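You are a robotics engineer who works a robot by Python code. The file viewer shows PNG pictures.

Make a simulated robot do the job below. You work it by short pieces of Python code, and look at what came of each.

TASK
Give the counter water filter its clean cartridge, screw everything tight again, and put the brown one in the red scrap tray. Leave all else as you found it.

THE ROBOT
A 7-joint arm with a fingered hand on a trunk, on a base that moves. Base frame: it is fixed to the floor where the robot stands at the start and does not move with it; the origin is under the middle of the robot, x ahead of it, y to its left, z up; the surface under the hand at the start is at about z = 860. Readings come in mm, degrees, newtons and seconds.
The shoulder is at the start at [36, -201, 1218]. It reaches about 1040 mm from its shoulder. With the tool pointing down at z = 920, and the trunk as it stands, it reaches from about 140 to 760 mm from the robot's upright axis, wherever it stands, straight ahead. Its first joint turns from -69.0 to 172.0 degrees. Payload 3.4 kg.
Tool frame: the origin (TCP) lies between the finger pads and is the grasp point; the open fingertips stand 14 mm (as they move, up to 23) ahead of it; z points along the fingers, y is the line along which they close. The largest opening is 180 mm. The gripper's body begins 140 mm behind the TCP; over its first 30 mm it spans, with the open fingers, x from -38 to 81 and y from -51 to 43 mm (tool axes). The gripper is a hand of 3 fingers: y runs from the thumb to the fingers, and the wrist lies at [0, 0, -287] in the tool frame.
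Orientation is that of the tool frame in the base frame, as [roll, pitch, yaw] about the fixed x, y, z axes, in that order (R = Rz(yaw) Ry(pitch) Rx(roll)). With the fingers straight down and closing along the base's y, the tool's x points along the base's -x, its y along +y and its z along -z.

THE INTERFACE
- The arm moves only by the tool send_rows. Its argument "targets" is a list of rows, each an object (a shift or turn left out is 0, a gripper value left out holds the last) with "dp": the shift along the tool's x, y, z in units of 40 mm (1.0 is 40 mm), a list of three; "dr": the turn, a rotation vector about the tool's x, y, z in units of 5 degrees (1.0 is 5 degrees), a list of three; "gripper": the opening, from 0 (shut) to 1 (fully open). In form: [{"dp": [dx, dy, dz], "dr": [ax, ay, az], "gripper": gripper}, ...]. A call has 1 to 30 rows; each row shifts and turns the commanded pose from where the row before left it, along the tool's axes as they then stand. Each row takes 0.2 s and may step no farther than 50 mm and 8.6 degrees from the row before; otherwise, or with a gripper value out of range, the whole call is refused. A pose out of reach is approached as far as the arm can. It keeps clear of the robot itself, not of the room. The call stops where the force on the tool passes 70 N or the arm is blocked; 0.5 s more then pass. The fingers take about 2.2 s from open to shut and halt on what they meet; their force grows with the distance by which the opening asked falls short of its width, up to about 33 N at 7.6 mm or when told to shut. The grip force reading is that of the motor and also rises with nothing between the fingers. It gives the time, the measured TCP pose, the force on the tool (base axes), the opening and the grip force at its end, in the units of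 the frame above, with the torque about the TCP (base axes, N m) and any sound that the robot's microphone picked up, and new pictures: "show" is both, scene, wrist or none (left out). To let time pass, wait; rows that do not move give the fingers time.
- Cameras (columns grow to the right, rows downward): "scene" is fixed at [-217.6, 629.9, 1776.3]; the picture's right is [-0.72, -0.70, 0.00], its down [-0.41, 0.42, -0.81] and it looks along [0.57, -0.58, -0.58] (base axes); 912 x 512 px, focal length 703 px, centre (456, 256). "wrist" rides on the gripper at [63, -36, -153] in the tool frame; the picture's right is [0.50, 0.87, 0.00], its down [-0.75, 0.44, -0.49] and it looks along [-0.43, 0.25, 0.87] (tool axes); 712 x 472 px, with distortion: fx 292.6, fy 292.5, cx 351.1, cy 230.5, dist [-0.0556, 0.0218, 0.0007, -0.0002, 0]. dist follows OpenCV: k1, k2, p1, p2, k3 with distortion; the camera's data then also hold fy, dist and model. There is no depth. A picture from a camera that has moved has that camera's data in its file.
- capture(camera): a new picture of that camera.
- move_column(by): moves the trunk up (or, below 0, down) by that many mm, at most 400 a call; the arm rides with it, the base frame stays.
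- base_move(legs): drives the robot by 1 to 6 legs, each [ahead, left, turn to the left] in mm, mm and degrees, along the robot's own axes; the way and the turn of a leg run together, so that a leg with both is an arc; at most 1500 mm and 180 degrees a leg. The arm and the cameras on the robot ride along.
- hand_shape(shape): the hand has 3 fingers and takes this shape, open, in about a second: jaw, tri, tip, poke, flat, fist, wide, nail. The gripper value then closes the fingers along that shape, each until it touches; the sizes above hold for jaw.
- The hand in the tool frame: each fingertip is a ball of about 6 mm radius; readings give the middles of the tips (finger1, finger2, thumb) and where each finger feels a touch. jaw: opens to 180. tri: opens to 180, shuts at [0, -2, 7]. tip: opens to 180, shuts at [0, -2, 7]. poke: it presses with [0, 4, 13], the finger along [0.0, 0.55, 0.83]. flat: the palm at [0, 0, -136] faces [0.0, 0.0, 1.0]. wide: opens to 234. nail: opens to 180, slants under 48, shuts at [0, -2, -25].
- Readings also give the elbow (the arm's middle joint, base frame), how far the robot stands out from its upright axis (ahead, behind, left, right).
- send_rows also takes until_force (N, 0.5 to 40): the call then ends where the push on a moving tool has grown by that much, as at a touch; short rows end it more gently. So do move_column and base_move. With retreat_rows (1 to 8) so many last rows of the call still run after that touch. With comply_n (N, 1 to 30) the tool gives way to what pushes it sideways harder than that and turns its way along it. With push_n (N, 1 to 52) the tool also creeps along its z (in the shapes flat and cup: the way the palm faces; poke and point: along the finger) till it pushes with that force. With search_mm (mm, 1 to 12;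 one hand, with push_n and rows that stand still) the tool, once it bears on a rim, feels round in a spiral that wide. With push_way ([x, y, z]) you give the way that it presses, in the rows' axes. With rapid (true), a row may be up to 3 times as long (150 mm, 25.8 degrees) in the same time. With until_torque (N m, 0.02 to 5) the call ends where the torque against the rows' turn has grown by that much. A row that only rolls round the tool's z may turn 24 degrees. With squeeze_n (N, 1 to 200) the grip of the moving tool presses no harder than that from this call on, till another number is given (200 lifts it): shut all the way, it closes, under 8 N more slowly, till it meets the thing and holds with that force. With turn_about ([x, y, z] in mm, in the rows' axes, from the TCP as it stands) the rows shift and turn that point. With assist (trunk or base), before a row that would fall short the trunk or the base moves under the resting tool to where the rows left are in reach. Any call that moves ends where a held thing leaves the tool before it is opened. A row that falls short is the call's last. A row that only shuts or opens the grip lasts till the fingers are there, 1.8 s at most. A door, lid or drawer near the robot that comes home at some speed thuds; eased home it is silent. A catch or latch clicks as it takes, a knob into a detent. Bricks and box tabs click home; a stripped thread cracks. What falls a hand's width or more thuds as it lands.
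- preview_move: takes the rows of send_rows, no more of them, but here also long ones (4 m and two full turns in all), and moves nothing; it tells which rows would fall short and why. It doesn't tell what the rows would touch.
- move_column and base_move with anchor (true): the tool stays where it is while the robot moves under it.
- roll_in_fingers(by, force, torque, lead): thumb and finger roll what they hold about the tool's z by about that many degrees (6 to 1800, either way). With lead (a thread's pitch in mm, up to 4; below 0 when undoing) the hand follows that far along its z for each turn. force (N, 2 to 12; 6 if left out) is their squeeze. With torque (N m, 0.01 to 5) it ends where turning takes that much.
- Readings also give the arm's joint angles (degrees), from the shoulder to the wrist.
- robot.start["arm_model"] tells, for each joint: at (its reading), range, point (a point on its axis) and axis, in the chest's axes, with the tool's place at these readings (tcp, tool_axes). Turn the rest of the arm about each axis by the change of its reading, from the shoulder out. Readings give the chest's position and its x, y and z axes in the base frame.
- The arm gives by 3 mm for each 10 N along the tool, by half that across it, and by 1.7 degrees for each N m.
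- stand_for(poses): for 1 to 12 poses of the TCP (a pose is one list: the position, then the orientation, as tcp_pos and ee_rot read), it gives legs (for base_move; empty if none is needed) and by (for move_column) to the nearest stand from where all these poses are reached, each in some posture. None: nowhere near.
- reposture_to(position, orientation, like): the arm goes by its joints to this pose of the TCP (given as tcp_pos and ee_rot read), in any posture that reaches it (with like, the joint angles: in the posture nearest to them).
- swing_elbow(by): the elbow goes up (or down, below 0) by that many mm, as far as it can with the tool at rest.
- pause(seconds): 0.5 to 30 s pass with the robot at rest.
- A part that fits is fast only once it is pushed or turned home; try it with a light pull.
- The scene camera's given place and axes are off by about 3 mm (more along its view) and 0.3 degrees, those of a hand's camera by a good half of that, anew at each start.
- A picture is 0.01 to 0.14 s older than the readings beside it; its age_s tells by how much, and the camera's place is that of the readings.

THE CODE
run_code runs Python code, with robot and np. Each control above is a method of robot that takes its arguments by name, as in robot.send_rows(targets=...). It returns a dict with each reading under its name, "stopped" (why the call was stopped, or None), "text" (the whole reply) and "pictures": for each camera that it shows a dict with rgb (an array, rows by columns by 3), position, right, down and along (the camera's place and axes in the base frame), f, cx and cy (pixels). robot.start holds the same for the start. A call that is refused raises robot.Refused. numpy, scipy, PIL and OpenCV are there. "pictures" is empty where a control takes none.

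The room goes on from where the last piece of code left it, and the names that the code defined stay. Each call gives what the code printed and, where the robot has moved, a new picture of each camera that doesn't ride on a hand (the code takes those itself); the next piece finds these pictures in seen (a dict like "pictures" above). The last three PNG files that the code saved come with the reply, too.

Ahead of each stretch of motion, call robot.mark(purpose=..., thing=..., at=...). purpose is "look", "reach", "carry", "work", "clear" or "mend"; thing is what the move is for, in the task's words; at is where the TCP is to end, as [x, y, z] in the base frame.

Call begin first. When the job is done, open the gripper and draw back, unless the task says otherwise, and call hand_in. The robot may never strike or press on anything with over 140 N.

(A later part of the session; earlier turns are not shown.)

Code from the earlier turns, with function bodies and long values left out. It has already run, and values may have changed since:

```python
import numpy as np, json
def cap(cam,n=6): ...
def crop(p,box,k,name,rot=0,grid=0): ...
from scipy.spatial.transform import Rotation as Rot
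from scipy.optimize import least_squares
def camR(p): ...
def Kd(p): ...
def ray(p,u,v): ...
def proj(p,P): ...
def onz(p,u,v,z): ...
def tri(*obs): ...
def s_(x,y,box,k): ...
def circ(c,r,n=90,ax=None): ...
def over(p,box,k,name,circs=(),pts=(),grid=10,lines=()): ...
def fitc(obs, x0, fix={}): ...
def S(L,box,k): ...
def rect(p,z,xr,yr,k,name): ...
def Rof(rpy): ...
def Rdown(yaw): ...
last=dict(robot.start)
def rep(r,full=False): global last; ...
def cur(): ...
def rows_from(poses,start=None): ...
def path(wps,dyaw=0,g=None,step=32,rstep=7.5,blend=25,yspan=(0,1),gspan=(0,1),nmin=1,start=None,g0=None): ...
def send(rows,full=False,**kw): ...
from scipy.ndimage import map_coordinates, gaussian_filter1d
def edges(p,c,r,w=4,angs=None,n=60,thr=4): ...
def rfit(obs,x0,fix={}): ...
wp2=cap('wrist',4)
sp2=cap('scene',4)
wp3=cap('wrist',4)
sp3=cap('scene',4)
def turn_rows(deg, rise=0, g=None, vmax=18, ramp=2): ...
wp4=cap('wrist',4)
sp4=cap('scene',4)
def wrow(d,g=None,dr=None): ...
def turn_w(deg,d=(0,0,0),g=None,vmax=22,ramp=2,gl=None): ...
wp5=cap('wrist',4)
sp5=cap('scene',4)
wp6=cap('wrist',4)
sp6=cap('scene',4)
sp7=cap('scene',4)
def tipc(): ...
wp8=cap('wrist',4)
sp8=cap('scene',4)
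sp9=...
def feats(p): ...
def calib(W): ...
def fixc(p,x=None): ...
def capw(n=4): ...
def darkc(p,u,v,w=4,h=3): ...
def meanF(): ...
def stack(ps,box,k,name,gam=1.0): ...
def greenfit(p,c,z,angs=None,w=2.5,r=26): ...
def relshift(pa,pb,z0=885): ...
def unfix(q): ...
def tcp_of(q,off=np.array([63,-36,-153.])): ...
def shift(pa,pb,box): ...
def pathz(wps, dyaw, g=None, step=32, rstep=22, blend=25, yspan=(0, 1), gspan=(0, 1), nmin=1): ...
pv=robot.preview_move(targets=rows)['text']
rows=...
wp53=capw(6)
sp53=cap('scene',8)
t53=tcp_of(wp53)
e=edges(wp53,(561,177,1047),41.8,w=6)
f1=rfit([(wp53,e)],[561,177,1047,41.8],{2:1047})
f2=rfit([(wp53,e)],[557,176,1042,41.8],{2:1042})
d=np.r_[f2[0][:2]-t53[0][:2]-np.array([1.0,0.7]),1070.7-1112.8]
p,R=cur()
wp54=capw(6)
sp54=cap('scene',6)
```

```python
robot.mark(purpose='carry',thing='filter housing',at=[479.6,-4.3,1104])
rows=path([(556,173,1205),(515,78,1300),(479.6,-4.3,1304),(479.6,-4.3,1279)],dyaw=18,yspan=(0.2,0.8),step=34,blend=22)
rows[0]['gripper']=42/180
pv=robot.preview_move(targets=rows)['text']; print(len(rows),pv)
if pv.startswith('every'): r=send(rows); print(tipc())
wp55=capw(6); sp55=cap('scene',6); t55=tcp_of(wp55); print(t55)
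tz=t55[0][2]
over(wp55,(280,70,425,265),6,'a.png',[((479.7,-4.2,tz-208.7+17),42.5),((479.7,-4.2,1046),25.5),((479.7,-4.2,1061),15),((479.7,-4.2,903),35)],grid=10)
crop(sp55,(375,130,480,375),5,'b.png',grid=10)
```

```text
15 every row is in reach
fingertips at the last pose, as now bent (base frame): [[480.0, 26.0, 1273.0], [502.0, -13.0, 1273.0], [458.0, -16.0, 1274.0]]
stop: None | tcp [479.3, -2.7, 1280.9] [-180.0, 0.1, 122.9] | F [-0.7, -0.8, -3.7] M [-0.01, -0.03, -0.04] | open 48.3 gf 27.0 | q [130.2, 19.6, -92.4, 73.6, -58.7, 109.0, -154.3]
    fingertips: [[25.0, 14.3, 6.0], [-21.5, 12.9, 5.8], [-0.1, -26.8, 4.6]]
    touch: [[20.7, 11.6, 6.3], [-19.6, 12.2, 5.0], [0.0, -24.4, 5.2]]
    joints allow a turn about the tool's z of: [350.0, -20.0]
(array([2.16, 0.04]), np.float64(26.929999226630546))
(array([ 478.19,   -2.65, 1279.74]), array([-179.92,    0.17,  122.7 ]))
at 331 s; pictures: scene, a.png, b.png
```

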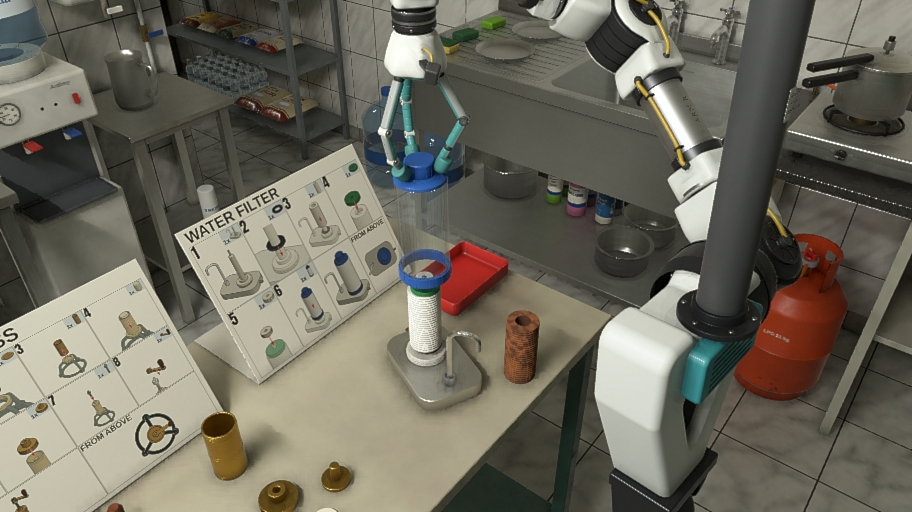

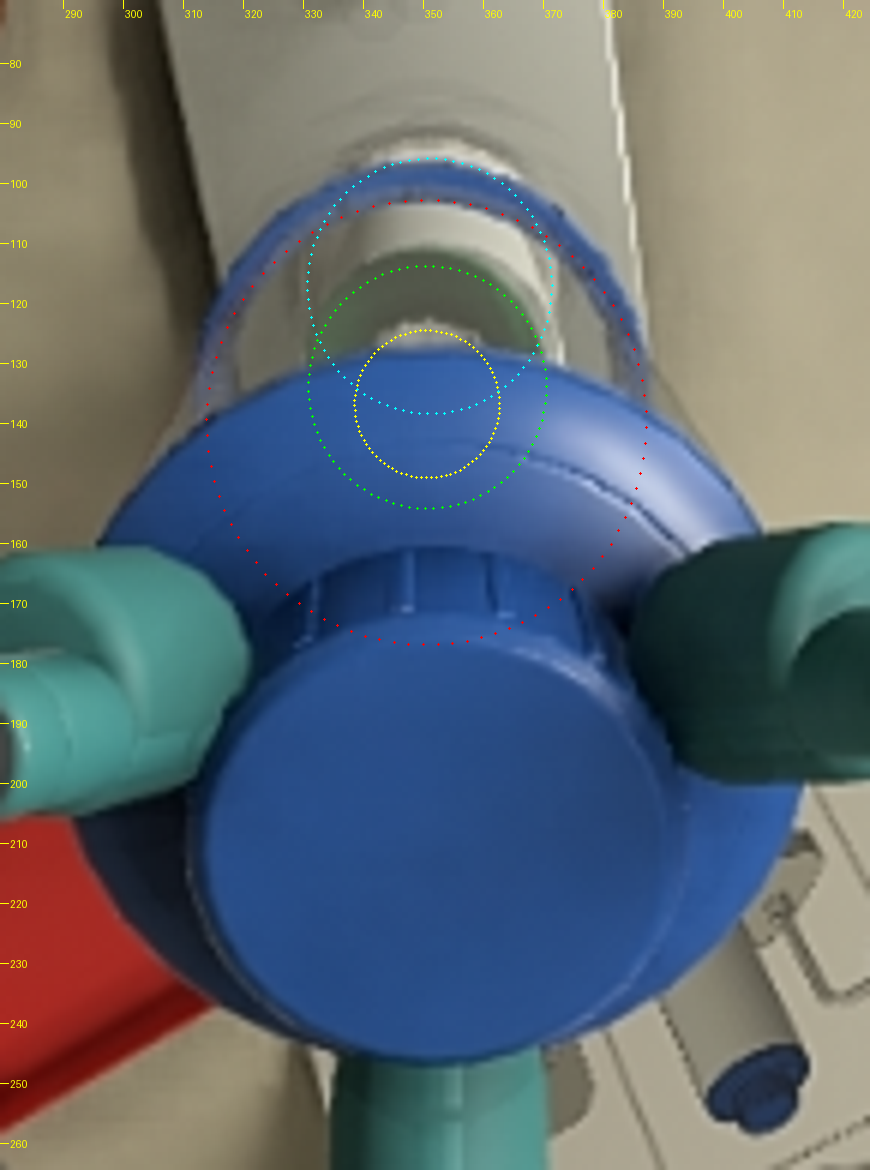

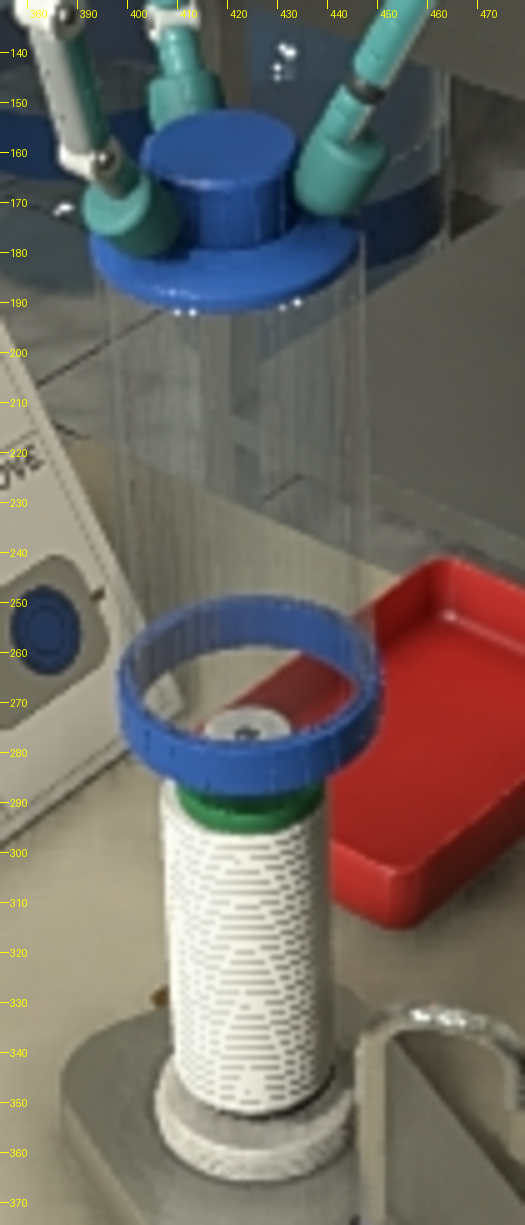

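```python
r=send(path([(479.9,-3.2,1200),(479.9,-3.6,1122)],step=22)); print(tipc())
wp56=capw(6); sp56=cap('scene',8); t56=tcp_of(wp56); print(t56)
stack([wp8,wp56],(295,80,410,170),6,'a.png'); stack([sp8,sp56],(390,225,465,375),7,'b.png')
```

```text
stop: None | tcp [481.2, -3.3, 1121.2] [-180.0, 0.1, 122.9] | F [0.7, 0.4, -3.3] M [0.02, -0.01, -0.01] | open 48.3 gf 27.5 | q [119.6, 25.1, -96.7, 91.1, -66.3, 94.5, -147.2]
    fingertips: [[25.0, 14.3, 6.0], [-21.5, 12.9, 5.8], [-0.1, -26.8, 4.6]]
    touch: [[20.2, 11.9, 6.4], [-18.5, 12.4, 6.6], [-0.1, -24.0, 5.0]]
    joints allow a turn about the tool's z of: [340.0, -20.0]
(array([2.16, 0.04]), np.float64(26.929999226630546))
(array([ 479.23,   -4.24, 1121.15]), array([-179.92,    0.18,  122.58]))
at 334 s; pictures: scene, a.png, b.png
```

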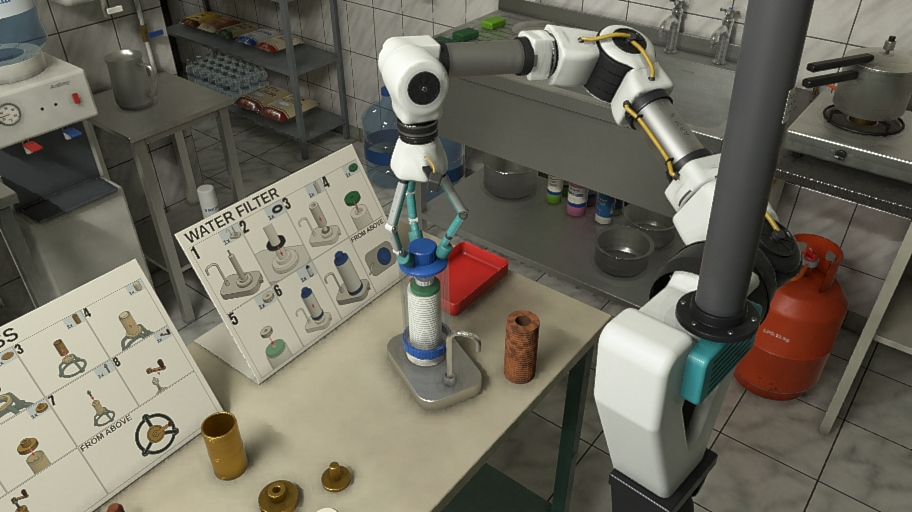

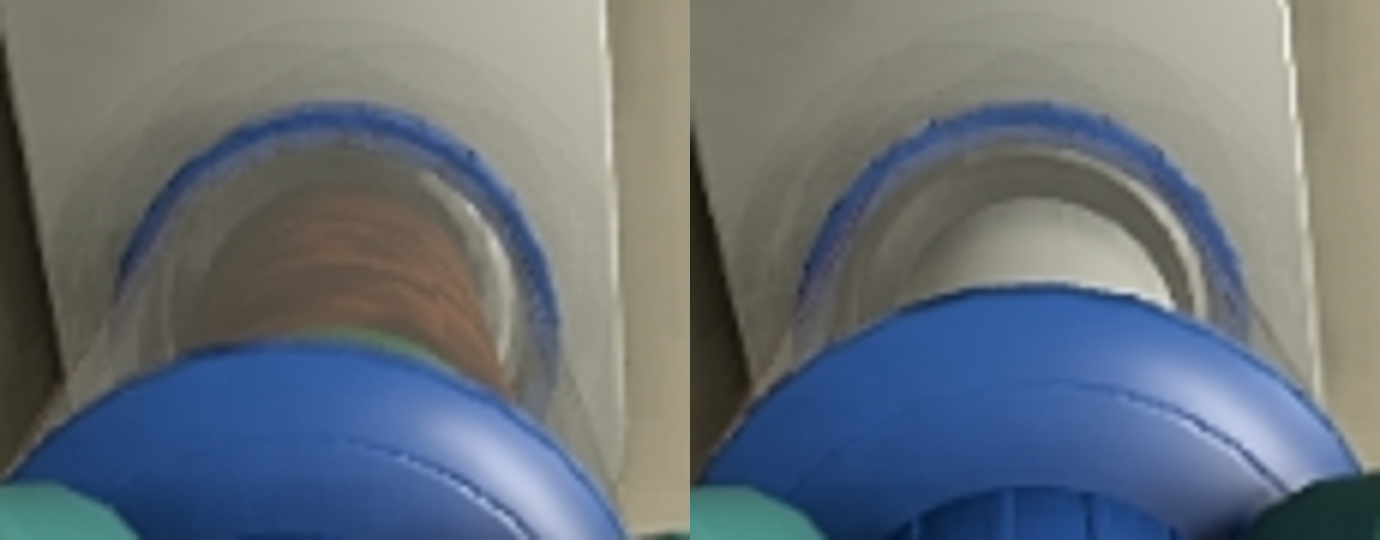

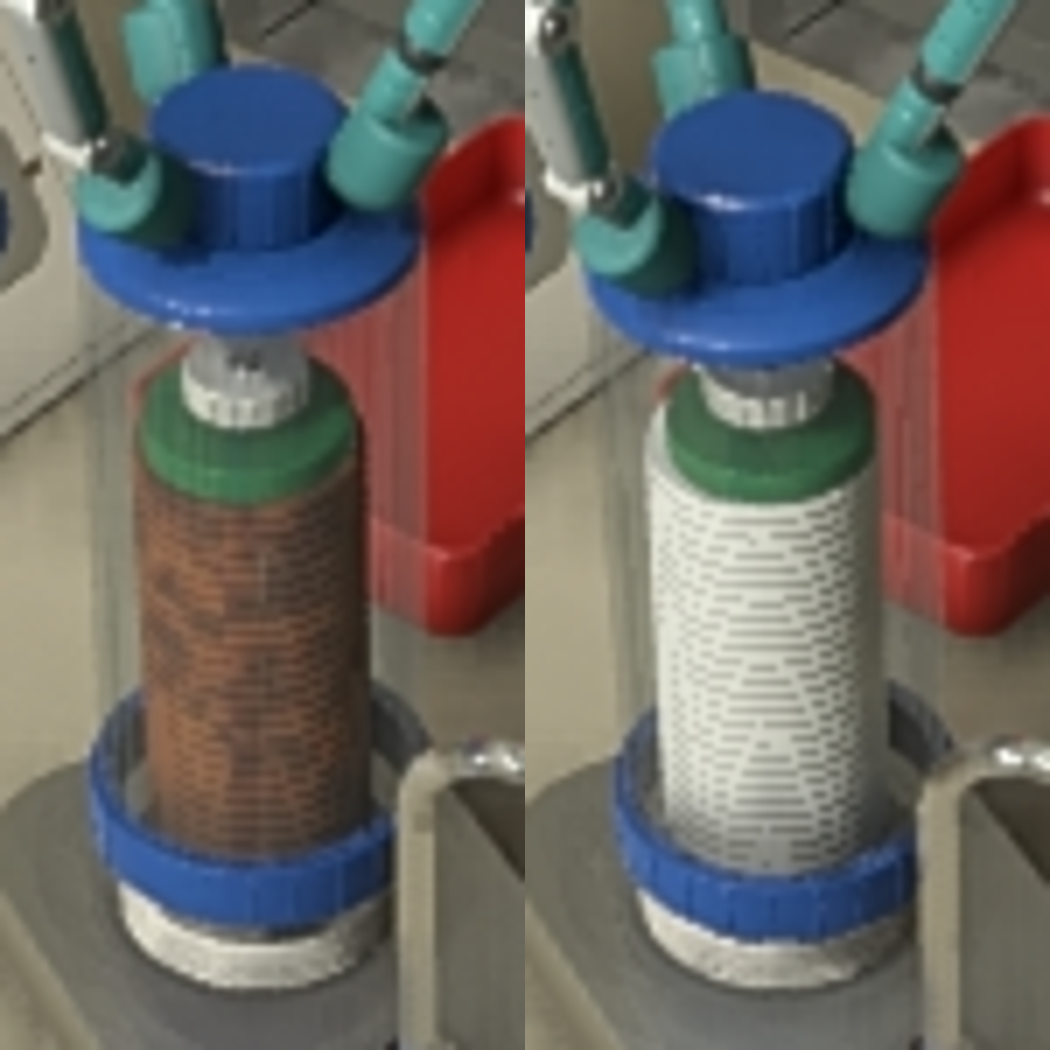

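```python
fr=np.arange(60,205,4)
def sf(p,z,r,angs=fr,c=(476.5,-6.5),fixr=None,w=5):
    e=edges(p,(*c,z),r,w=w,angs=angs,thr=3); fx={2:z}
    if fixr: fx[3]=fixr
    return rfit([(p,e)],[*c,z,r],fx)
fr=np.arange(50,185,3)
print('boss sp9 ',sf(sp9,886,35,np.arange(55,215,3),fixr=35))
print('boss sp53',sf(sp53,886,35,np.arange(55,215,3),fixr=35))
print('collar sp3',sf(sp3,886.3,41.5,fr,fixr=41.5),sf(sp3,886.3,41.5,fr))
print('collar now',sf(sp56,886+26.2,41.5,fr,fixr=41.5))
print('knob sp3',sf(sp3,1100,23,np.arange(0,360,5),w=3),'now',sf(sp56,1126,23,np.arange(0,360,5),w=3))
an=np.arange(95,215,3)
for nm,p,z in (('wp4',wp4,888.5),('wp5',wp5,891),('now',wp56,912.3)):
    t=tcp_of(p)[0]; f=sf(p,z+17,43.5,an,c=(479,-4.5),fixr=43.5,w=6); print(nm,f,f[0][:2]-t[:2])
over(wp56,(295,80,410,170),9,'a.png',[((*f[0][:2],929.3),43.5),((479.7,-4.2,903),35),((479.7,-4.2,886),35)],grid=10)
```

```text
boss sp9  (array([477.08,  -5.96, 886.  ,  35.  ]), np.float64(0.46), [43])
boss sp53 (array([478.07,  -5.29, 886.  ,  35.  ]), np.float64(0.31), [42])
collar sp3 (array([476.01,  -5.58, 886.3 ,  41.5 ]), np.float64(0.57), [41]) (array([477.26,  -8.33, 886.3 ,  44.03]), np.float64(0.21), [35])
collar now (array([474.15,  -3.89, 912.2 ,  41.5 ]), np.float64(0.51), [33])
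knob sp3 (array([ 475.43,   -5.6 , 1100.  ,   24.15]), np.float64(0.36), [52]) now (array([ 475.21,   -3.98, 1126.  ,   22.41]), np.float64(0.66), [28])
wp4 (array([480.01,  -5.73, 905.5 ,  43.5 ]), np.float64(0.27), [31]) [-2.47  1.41]
wp5 (array([479.  ,  -6.04, 908.  ,  43.5 ]), np.float64(0.18), [30]) [-1.06  1.46]
now (array([475.8 ,  -8.22, 929.3 ,  43.5 ]), np.float64(1.98), [34]) [-3.43 -3.98]
at 334 s; pictures: a.png
```

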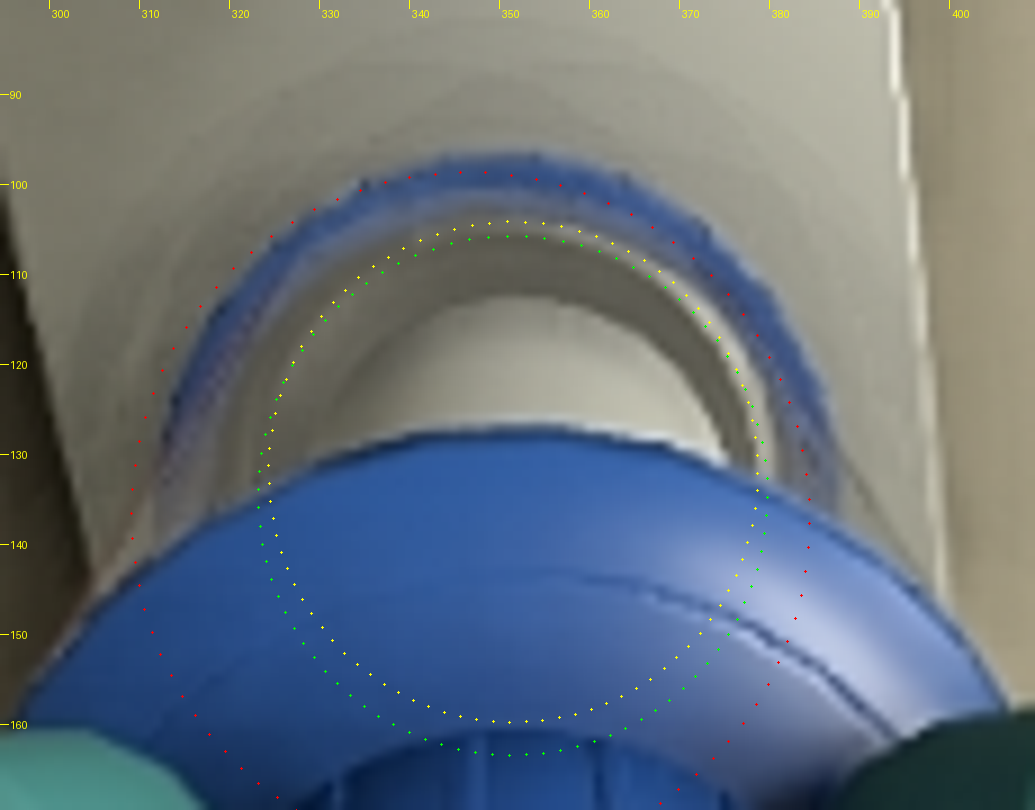

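```python
p,R=cur(); row=wrow([1.1,-0.1,-2]); row['dr']=(R.inv().apply([0,-0.42,0])/5).tolist()
r=send([row,wrow([0,0,-3])]+[wrow([0,0,-2])]*11,until_force=4.5); print(tipc())
wp57=capw(6); sp57=cap('scene',8); print(tcp_of(wp57))
stack([wp6,wp57],(295,80,410,170),6,'a.png'); stack([sp6,sp57],(390,225,465,375),7,'b.png')
```

```text
stop: stopped in row 8: the force on the tool changed by as much as was asked; the commanded pose now lies on the row's line, as far along as the tool got | tcp [482.0, -2.7, 1110.3] [179.7, 0.0, 122.9] | F [-0.7, 0.3, 0.0] M [-0.03, 0.04, -0.02] | open 48.1 gf 26.5 | q [118.6, 25.5, -96.7, 91.9, -67.4, 93.5, -147.0]
    fingertips: [[23.0, 12.9, 5.3], [-21.6, 11.5, 5.2], [0.1, -29.2, 6.1]]
    touch: [[21.2, 10.8, 6.5], [-19.2, 11.3, 4.6], [0.8, -25.0, 5.5]]
    joints allow a turn about the tool's z of: [340.0, -20.0]
    stopped in row 8: the force on the tool changed by as much as was asked; the commanded pose now lies on the row's line, as far along as the tool got
(array([ 1.16, -2.5 ]), np.float64(26.721889069976907))
(array([ 481.28,   -4.58, 1109.48]), array([179.69,  -0.02, 122.69]))
at 336 s; pictures: scene, a.png, b.png
```

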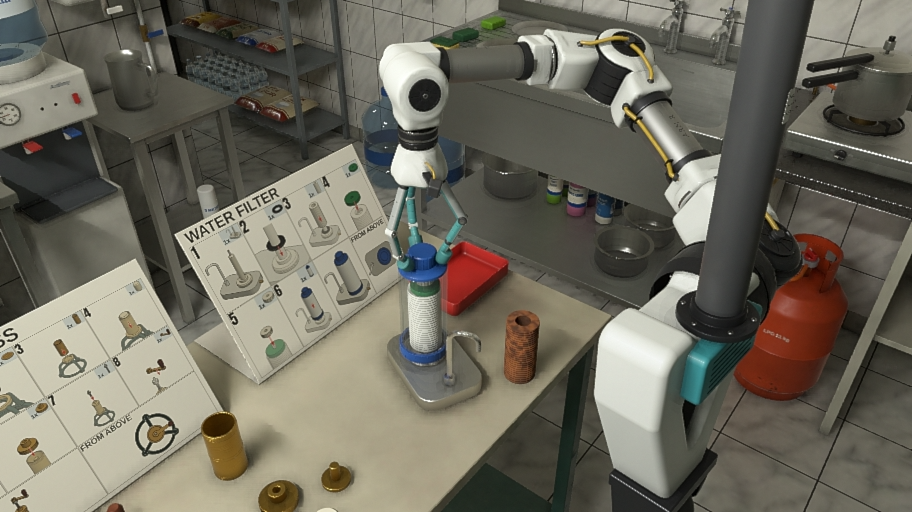

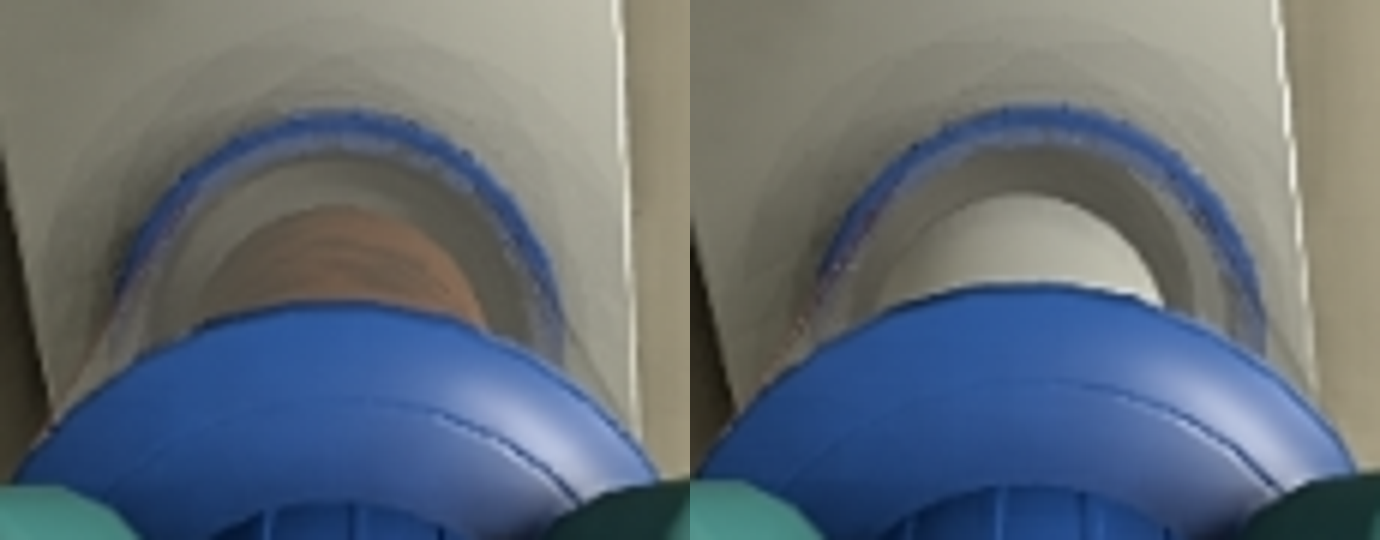

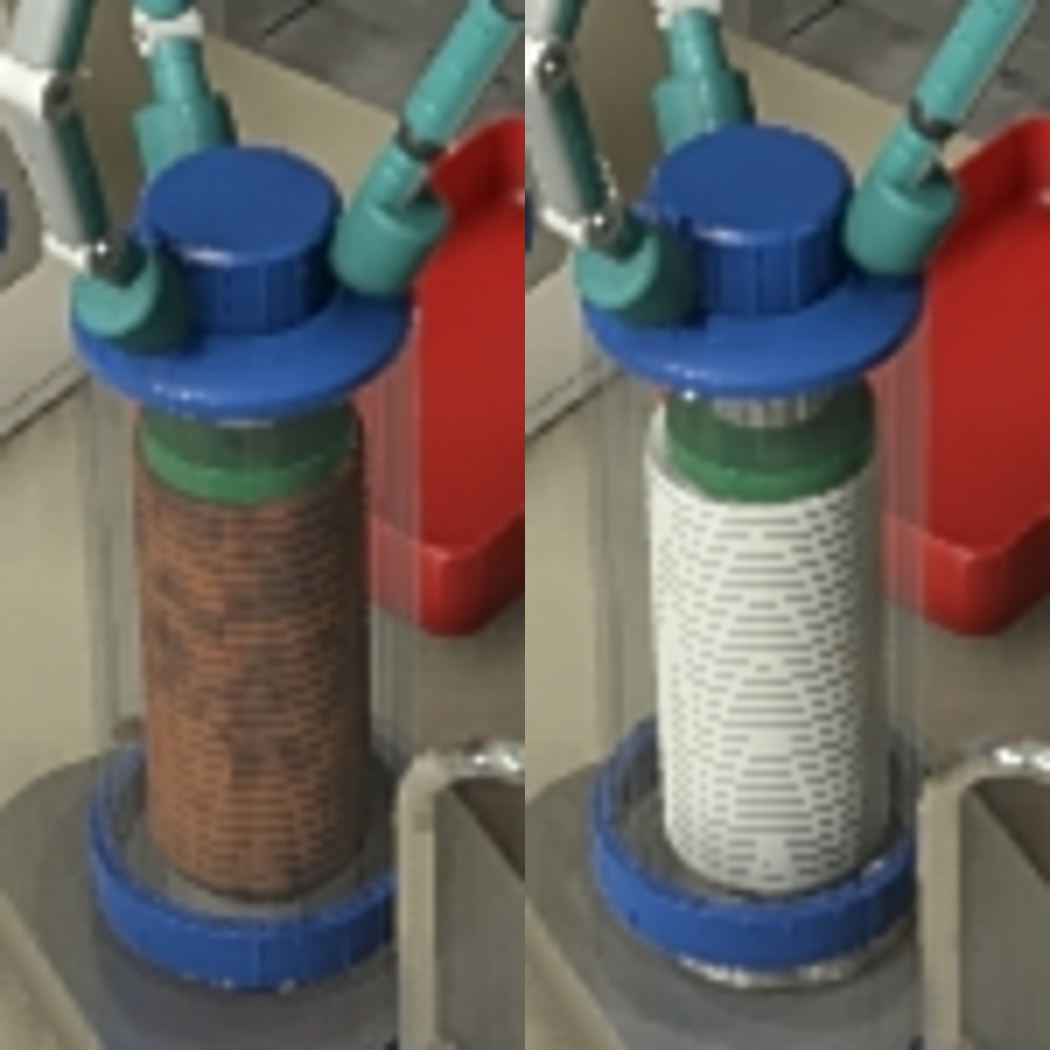

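```python
def bluemask(p):
    a=p['rgb'].astype(float); return a[...,2]-a[...,0]
def blue_edge(p,c,z,r,angs,w=8):
    B=bluemask(p); out=[]
    for a in np.radians(angs):
        rr=np.linspace(r-w,r+w,161); P=np.array([*c,z])+rr[:,None]*np.array([np.cos(a),np.sin(a),0]); uv=proj(p,P)
        v=map_coordinates(B,[uv[:,1],uv[:,0]],order=1); m=v.max(); lo=v[-5:].mean()
        if m-lo<30: continue
        i=np.where(v>(m+lo)/2)[0][-1]
        if i<158: out.append(uv[i])
    return out
def collar_s(p,z): return rfit([(p,blue_edge(p,(476.5,-5.5),z,43,np.arange(52,190,3)))],[476,-5,z,43.5],{2:z,3:43.5})
def collar_w(p,z): return rfit([(p,blue_edge(p,(479,-4.5),z+17,43.5,np.arange(85,225,3)))],[479,-4.5,z+17,43.5],{2:z+17,3:43.5})
for nm,s,w,z in (('3',sp3,wp3,886.2),('5',sp5,wp5,891.2),('6',sp6,wp6,893.8),('56',sp56,wp56,912.4),('57',sp57,wp57,901.3)):
    f=collar_w(w,z); print(nm,'scene',collar_s(s,z)[:2],'wrist',f[:2],f[0][:2]-tcp_of(w)[0][:2])
stack([sp7,sp56,sp57],(392,320,462,375),7,'a.png')
```

```text
3 scene (array([477.72,  -7.85, 886.2 ,  43.5 ]), np.float64(0.16)) wrist (array([479.56,  -3.89, 903.2 ,  43.5 ]), np.float64(0.15)) [-1.92 -0.49]
5 scene (array([477.66,  -7.9 , 891.2 ,  43.5 ]), np.float64(0.18)) wrist (array([479.25,  -6.05, 908.2 ,  43.5 ]), np.float64(0.11)) [-0.81  1.45]
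6 scene (array([477.9 ,  -8.01, 893.8 ,  43.5 ]), np.float64(0.14)) wrist (array([480.17,  -5.85, 910.8 ,  43.5 ]), np.float64(0.13)) [-0.76  1.  ]
56 scene (array([475.54,  -6.66, 912.4 ,  43.5 ]), np.float64(0.27)) wrist (array([475.78,  -4.08, 929.4 ,  43.5 ]), np.float64(0.13)) [-3.45  0.16]
57 scene (array([480.73,  -3.08, 901.3 ,  43.5 ]), np.float64(0.13)) wrist (array([480.27,  -0.66, 918.3 ,  43.5 ]), np.float64(0.12)) [-1.01  3.92]
at 336 s; pictures: a.png
```

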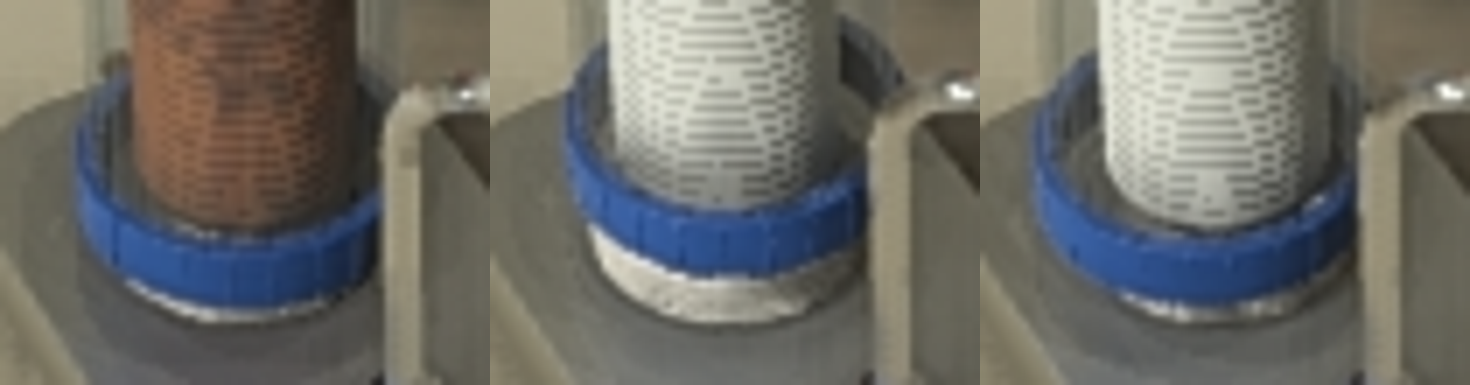

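```python
robot.mark(purpose='mend',thing='filter housing',at=[480.5,-5,1104])
r=send([wrow([0,0,1.5]),wrow([-0.5,-1.8,1.2])]); print(tipc())
wp58=capw(6); sp58=cap('scene',8); t=tcp_of(wp58)[0]; print(t)
z=(t[2]+last['tcp_pos'][2])/2-208.7
def knob_s(p,z):
    f=rfit([(p,blue_edge(p,(476.5,-5.5),z,42,np.arange(95,185,3)))],[476,-5,z,42],{2:z,3:42}); return f[:2]
f=collar_w(wp58,z); print(z,'scene',collar_s(sp58,z)[0][:2]-[478.75,-7.2],'wrist',f[0][:2]-[480.7,-4.6],f[0][:2]-t[:2])
print('lid',knob_s(sp6,893.8+181)[0][:2]+[1,.7],knob_s(sp3,886.2+181)[0][:2]+[1,.7],knob_s(sp58,z+181))
stack([sp7,sp57,sp58],(392,320,462,375),7,'a.png')
```

```text
stop: None | tcp [480.0, -5.1, 1113.1] [179.7, 0.1, 122.9] | F [-0.8, -0.2, -2.2] M [-0.01, -0.03, 0.01] | open 48.1 gf 26.2 | q [118.7, 25.8, -96.6, 92.1, -67.3, 93.7, -147.0]
    fingertips: [[23.0, 12.9, 5.3], [-21.6, 11.5, 5.2], [0.1, -29.2, 6.1]]
    touch: [[21.7, 10.4, 5.2], [-18.7, 10.4, 4.7], [0.0, -25.3, 6.4]]
    joints allow a turn about the tool's z of: [340.0, -20.0]
(array([ 1.16, -2.5 ]), np.float64(26.721889069976907))
[ 481.13   -5.67 1112.37]
904.0339227151694 scene [0.98 2.7 ] wrist [0.43 2.99] [-0.    4.06]
lid [479.57  -5.52] [478.8   -6.09] (array([ 477.05,   -4.18, 1085.03,   42.  ]), np.float64(0.55))
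at 337 s; pictures: scene, a.png
```

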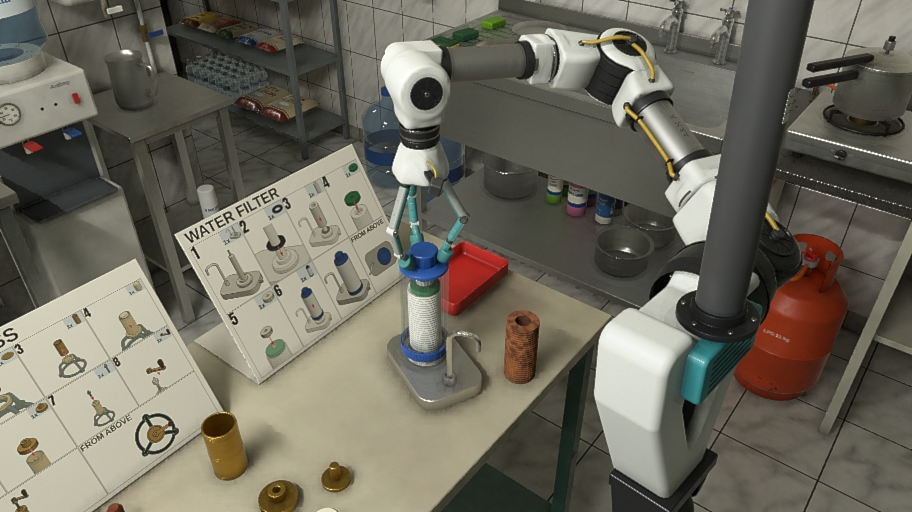

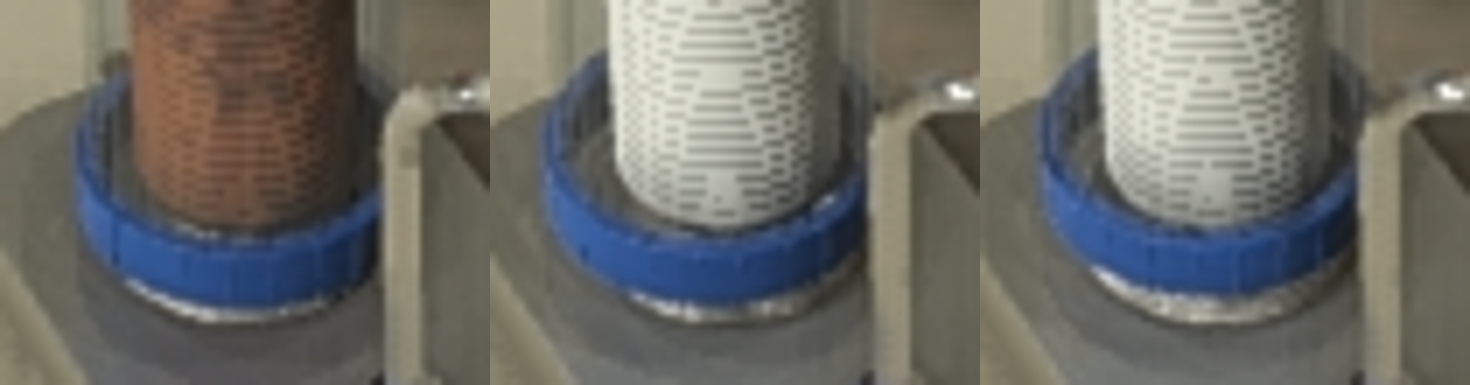

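```python
p,R=cur(); row=wrow([0.2,-0.2,0]); row['dr']=(R.inv().apply([-0.68,0.22,0])/5).tolist()
r=send([row,{}])
wp58=capw(6); sp58=cap('scene',8); t=tcp_of(wp58)[0]
z=(t[2]+last['tcp_pos'][2])/2-208.7
f=collar_w(wp58,z); os_=collar_s(sp58,z)[0][:2]-[478.75,-7.2]; ow=f[0][:2]-[480.7,-4.6]; print(z,'scene',os_,'wrist',ow,f[0][:2]-t[:2])
o=(os_+ow)/2
if np.linalg.norm(o)<2.0:
    r=send([wrow([-o[0]*0.8,-o[1]*0.8,-0.7])]+[wrow([0,0,-1.5])]*9,until_force=6); print(tipc())
wp59=capw(6); sp59=cap('scene',8); t=tcp_of(wp59)[0]; print(t)
z=(t[2]+last['tcp_pos'][2])/2-208.7
f=collar_w(wp59,z); print(z,'scene',collar_s(sp59,z)[0][:2]-[478.75,-7.2],'wrist',f[0][:2]-[480.7,-4.6],f[0][:2]-t[:2])
stack([sp6,sp59],(390,225,465,375),7,'a.png')
```

```text
stop: None | tcp [479.9, -5.1, 1113.2] [-179.9, 0.4, 122.7] | F [0.1, -0.8, -3.5] M [-0.01, 0.02, 0.01] | open 48.1 gf 26.5 | q [118.9, 25.3, -96.7, 91.8, -67.3, 94.1, -146.9]
    fingertips: [[23.0, 12.9, 5.3], [-21.6, 11.5, 5.2], [0.1, -29.2, 6.1]]
    touch: [[21.4, 10.9, 5.4], [-19.3, 11.4, 4.6], [0.5, -24.6, 6.1]]
    joints allow a turn about the tool's z of: [340.0, -20.0]
904.0770452795134 scene [0.88 0.95] wrist [-1.39  1.99] [-0.49  1.76]
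stop: stopped in row 6: the force on the tool changed by as much as was asked; the commanded pose now lies on the row's line, as far along as the tool got | tcp [482.5, -5.2, 1106.6] [-179.8, 0.4, 122.7] | F [0.5, 0.0, -2.9] M [0.0, 0.05, 0.0] | open 48.1 gf 26.0 | q [118.4, 25.5, -96.7, 92.1, -67.7, 93.9, -146.8]
    fingertips: [[23.0, 12.9, 5.3], [-21.6, 11.5, 5.2], [0.1, -29.2, 6.1]]
    touch: [[21.4, 11.1, 4.3], [-18.7, 10.4, 4.6], [0.4, -24.4, 5.7]]
    joints allow a turn about the tool's z of: [340.0, -20.0]
    stopped in row 6: the force on the tool changed by as much as was asked; the commanded pose now lies on the row's line, as far along as the tool got
(array([ 1.16, -2.5 ]), np.float64(26.721889069976907))
[ 481.07   -7.58 1107.86]
898.5324215135554 scene [-2.57  2.05] wrist [-1.98 -0.65] [-2.35  2.33]
at 339 s; pictures: scene, a.png
```

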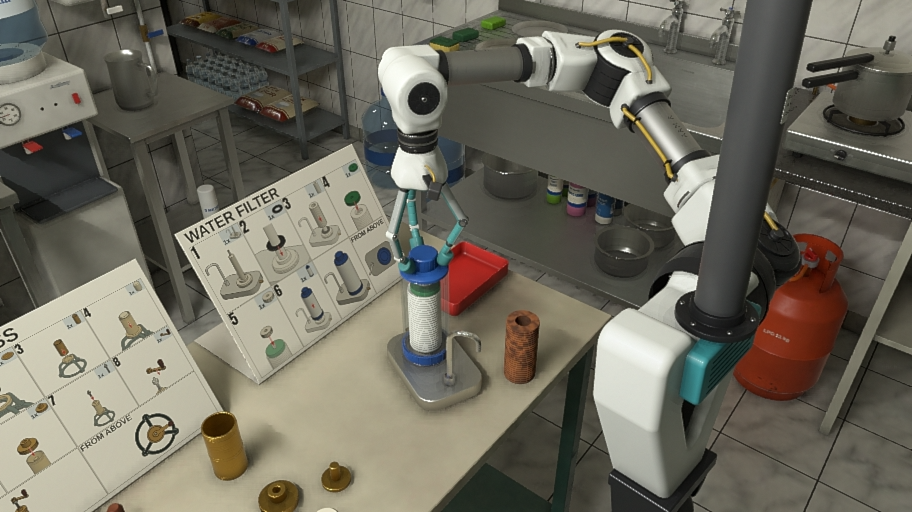

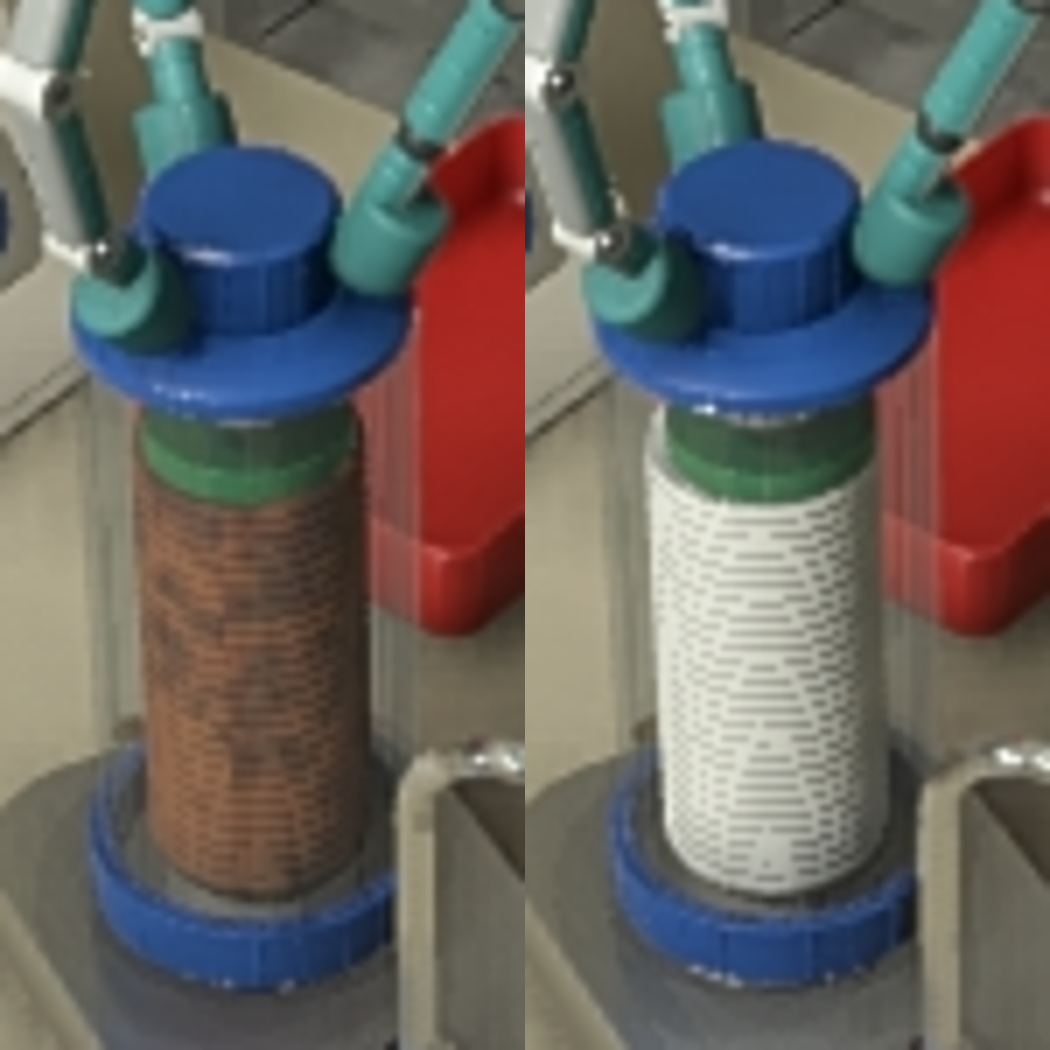

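```python
def knob_tool(p):
    t,eul=tcp_of(p); Rt=Rof(eul)
    e=edges(p,(t[0],t[1],t[2]+4),22.5,w=4,angs=np.arange(0,360,4),thr=2)
    lo=[q for q in e if q[1]>205]
    f=rfit([(p,lo)],[t[0],t[1],t[2]+4,23],{2:t[2]+4,3:23}); return Rt.inv().apply(np.r_[f[0][:2]-t[:2],0])[:2],f[1],f[2]
for nm,p in (('2',wp2),('5',wp5),('6',wp6),('54',wp54),('56',wp56),('59',wp59)):
    if nm in '256' and nm!='56': p=fixc(p)
    print(nm,knob_tool(p))
stack([wp5,wp59],(285,150,420,265),6,'a.png')
```

```text
2 (array([0.47, 0.37]), np.float64(1.04), [44])
5 (array([1.34, 1.05]), np.float64(0.75), [40])
6 (array([0.87, 0.79]), np.float64(0.69), [38])
54 (array([1.88, 0.68]), np.float64(0.81), [41])
56 (array([2.79, 0.99]), np.float64(0.58), [38])
59 (array([ 2.39, -0.36]), np.float64(0.9), [41])
at 339 s; pictures: a.png
```

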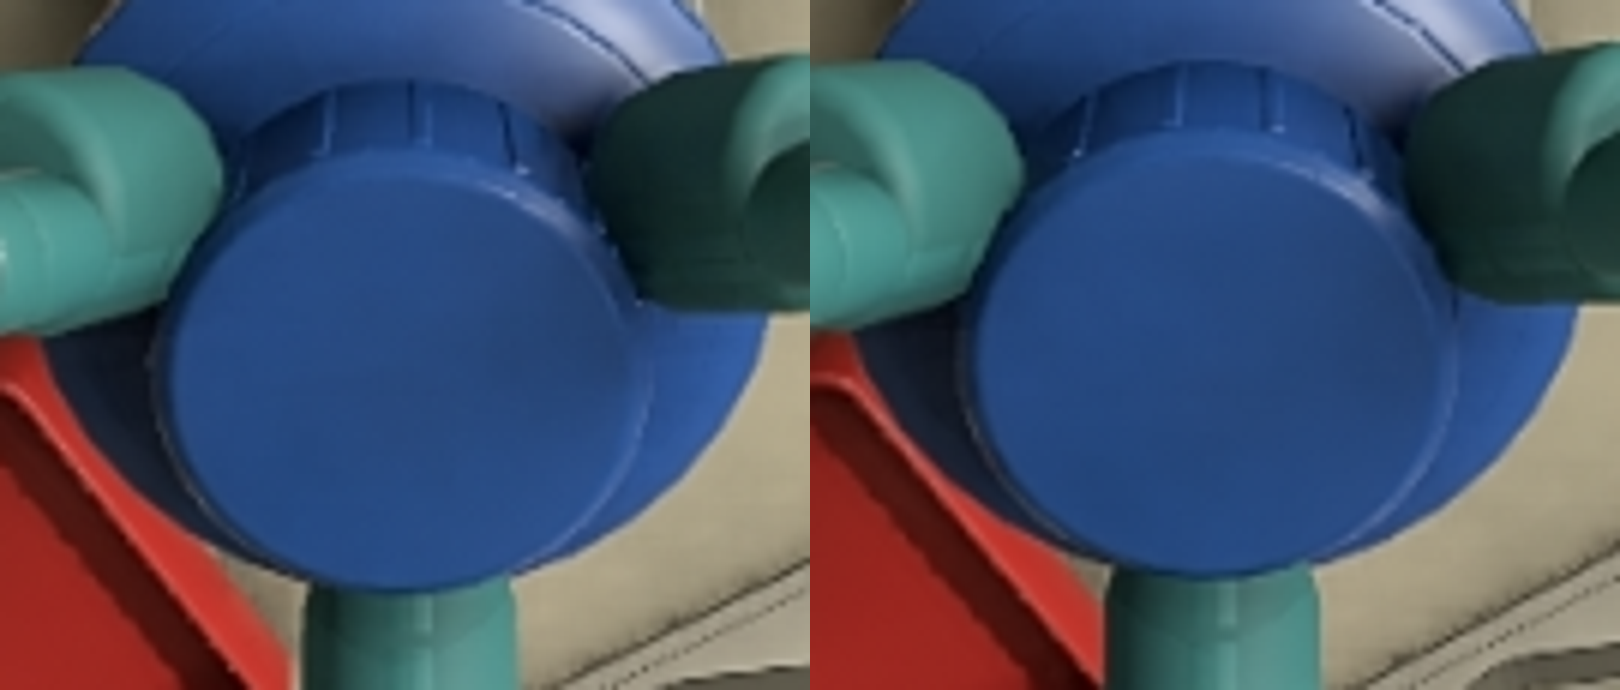

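```python
robot.mark(purpose='work',thing='filter housing (screw tight)',at=[480,-4.5,1097])
r=send([wrow([0,0,-1.5]),wrow([0,0,-1.2])]+turn_rows(295,rise=-2.5,vmax=15)+[{},{}],until_torque=0.3,turn_about=[1.5,-1.0,0]); print(tipc())
wp60=capw(4); sp60=cap('scene',8); print(tcp_of(wp60),knob_tool(wp60))
def zfit(s):
    # height of the collar's lower edge, with the collar on the base's axis
    c=np.array([478.75,-7.2]) if s.get('new',1) else np.array([477.75,-7.9])
    e=blue_edge(s,c,890,43.5,np.arange(105,165,3),w=12)
    def res(z): return [np.hypot(*(onz(s,u,v,z[0])[:2]-c))-43.5 for u,v in e]
    return least_squares(res,[890.]).x[0].round(2)
for s in (sp2,sp3,sp4,sp5,sp6): s['new']=0
print([zfit(s) for s in (sp2,sp3,sp4,sp5,sp6,sp59,sp60)])
stack([sp59,sp60],(390,225,490,415),6,'a.png')
```

```text
stop: None | tcp [481.7, -4.3, 1103.9] [-179.4, -0.1, -172.4] | F [-0.8, 2.5, -6.8] M [0.03, 0.02, 0.05] | open 47.1 gf 23.8 | q [139.7, 19.5, -126.8, 94.6, -46.9, 74.6, 136.7]
    mean force: [-1.09, 2.83, -6.49]
    fingertips: [[23.9, 12.8, 5.5], [-22.1, 13.3, 5.8], [0.1, -29.2, 6.1]]
    touch: [[21.1, 11.6, 6.2], [-19.2, 10.6, 6.6], [0.4, -24.4, 5.6]]
    joints allow a turn about the tool's z of: [50.0, -320.0]
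(array([ 0.74, -1.82]), np.float64(27.38902165251981))
(array([ 479.79,   -4.28, 1104.04]), array([-179.49,    0.05, -172.54])) (array([ 2.07, -0.  ]), np.float64(1.03), [38])
[np.float64(885.59), np.float64(886.5), np.float64(888.82), np.float64(891.4), np.float64(893.95), np.float64(895.3), np.float64(893.34)]
at 345 s; pictures: scene, a.png
```

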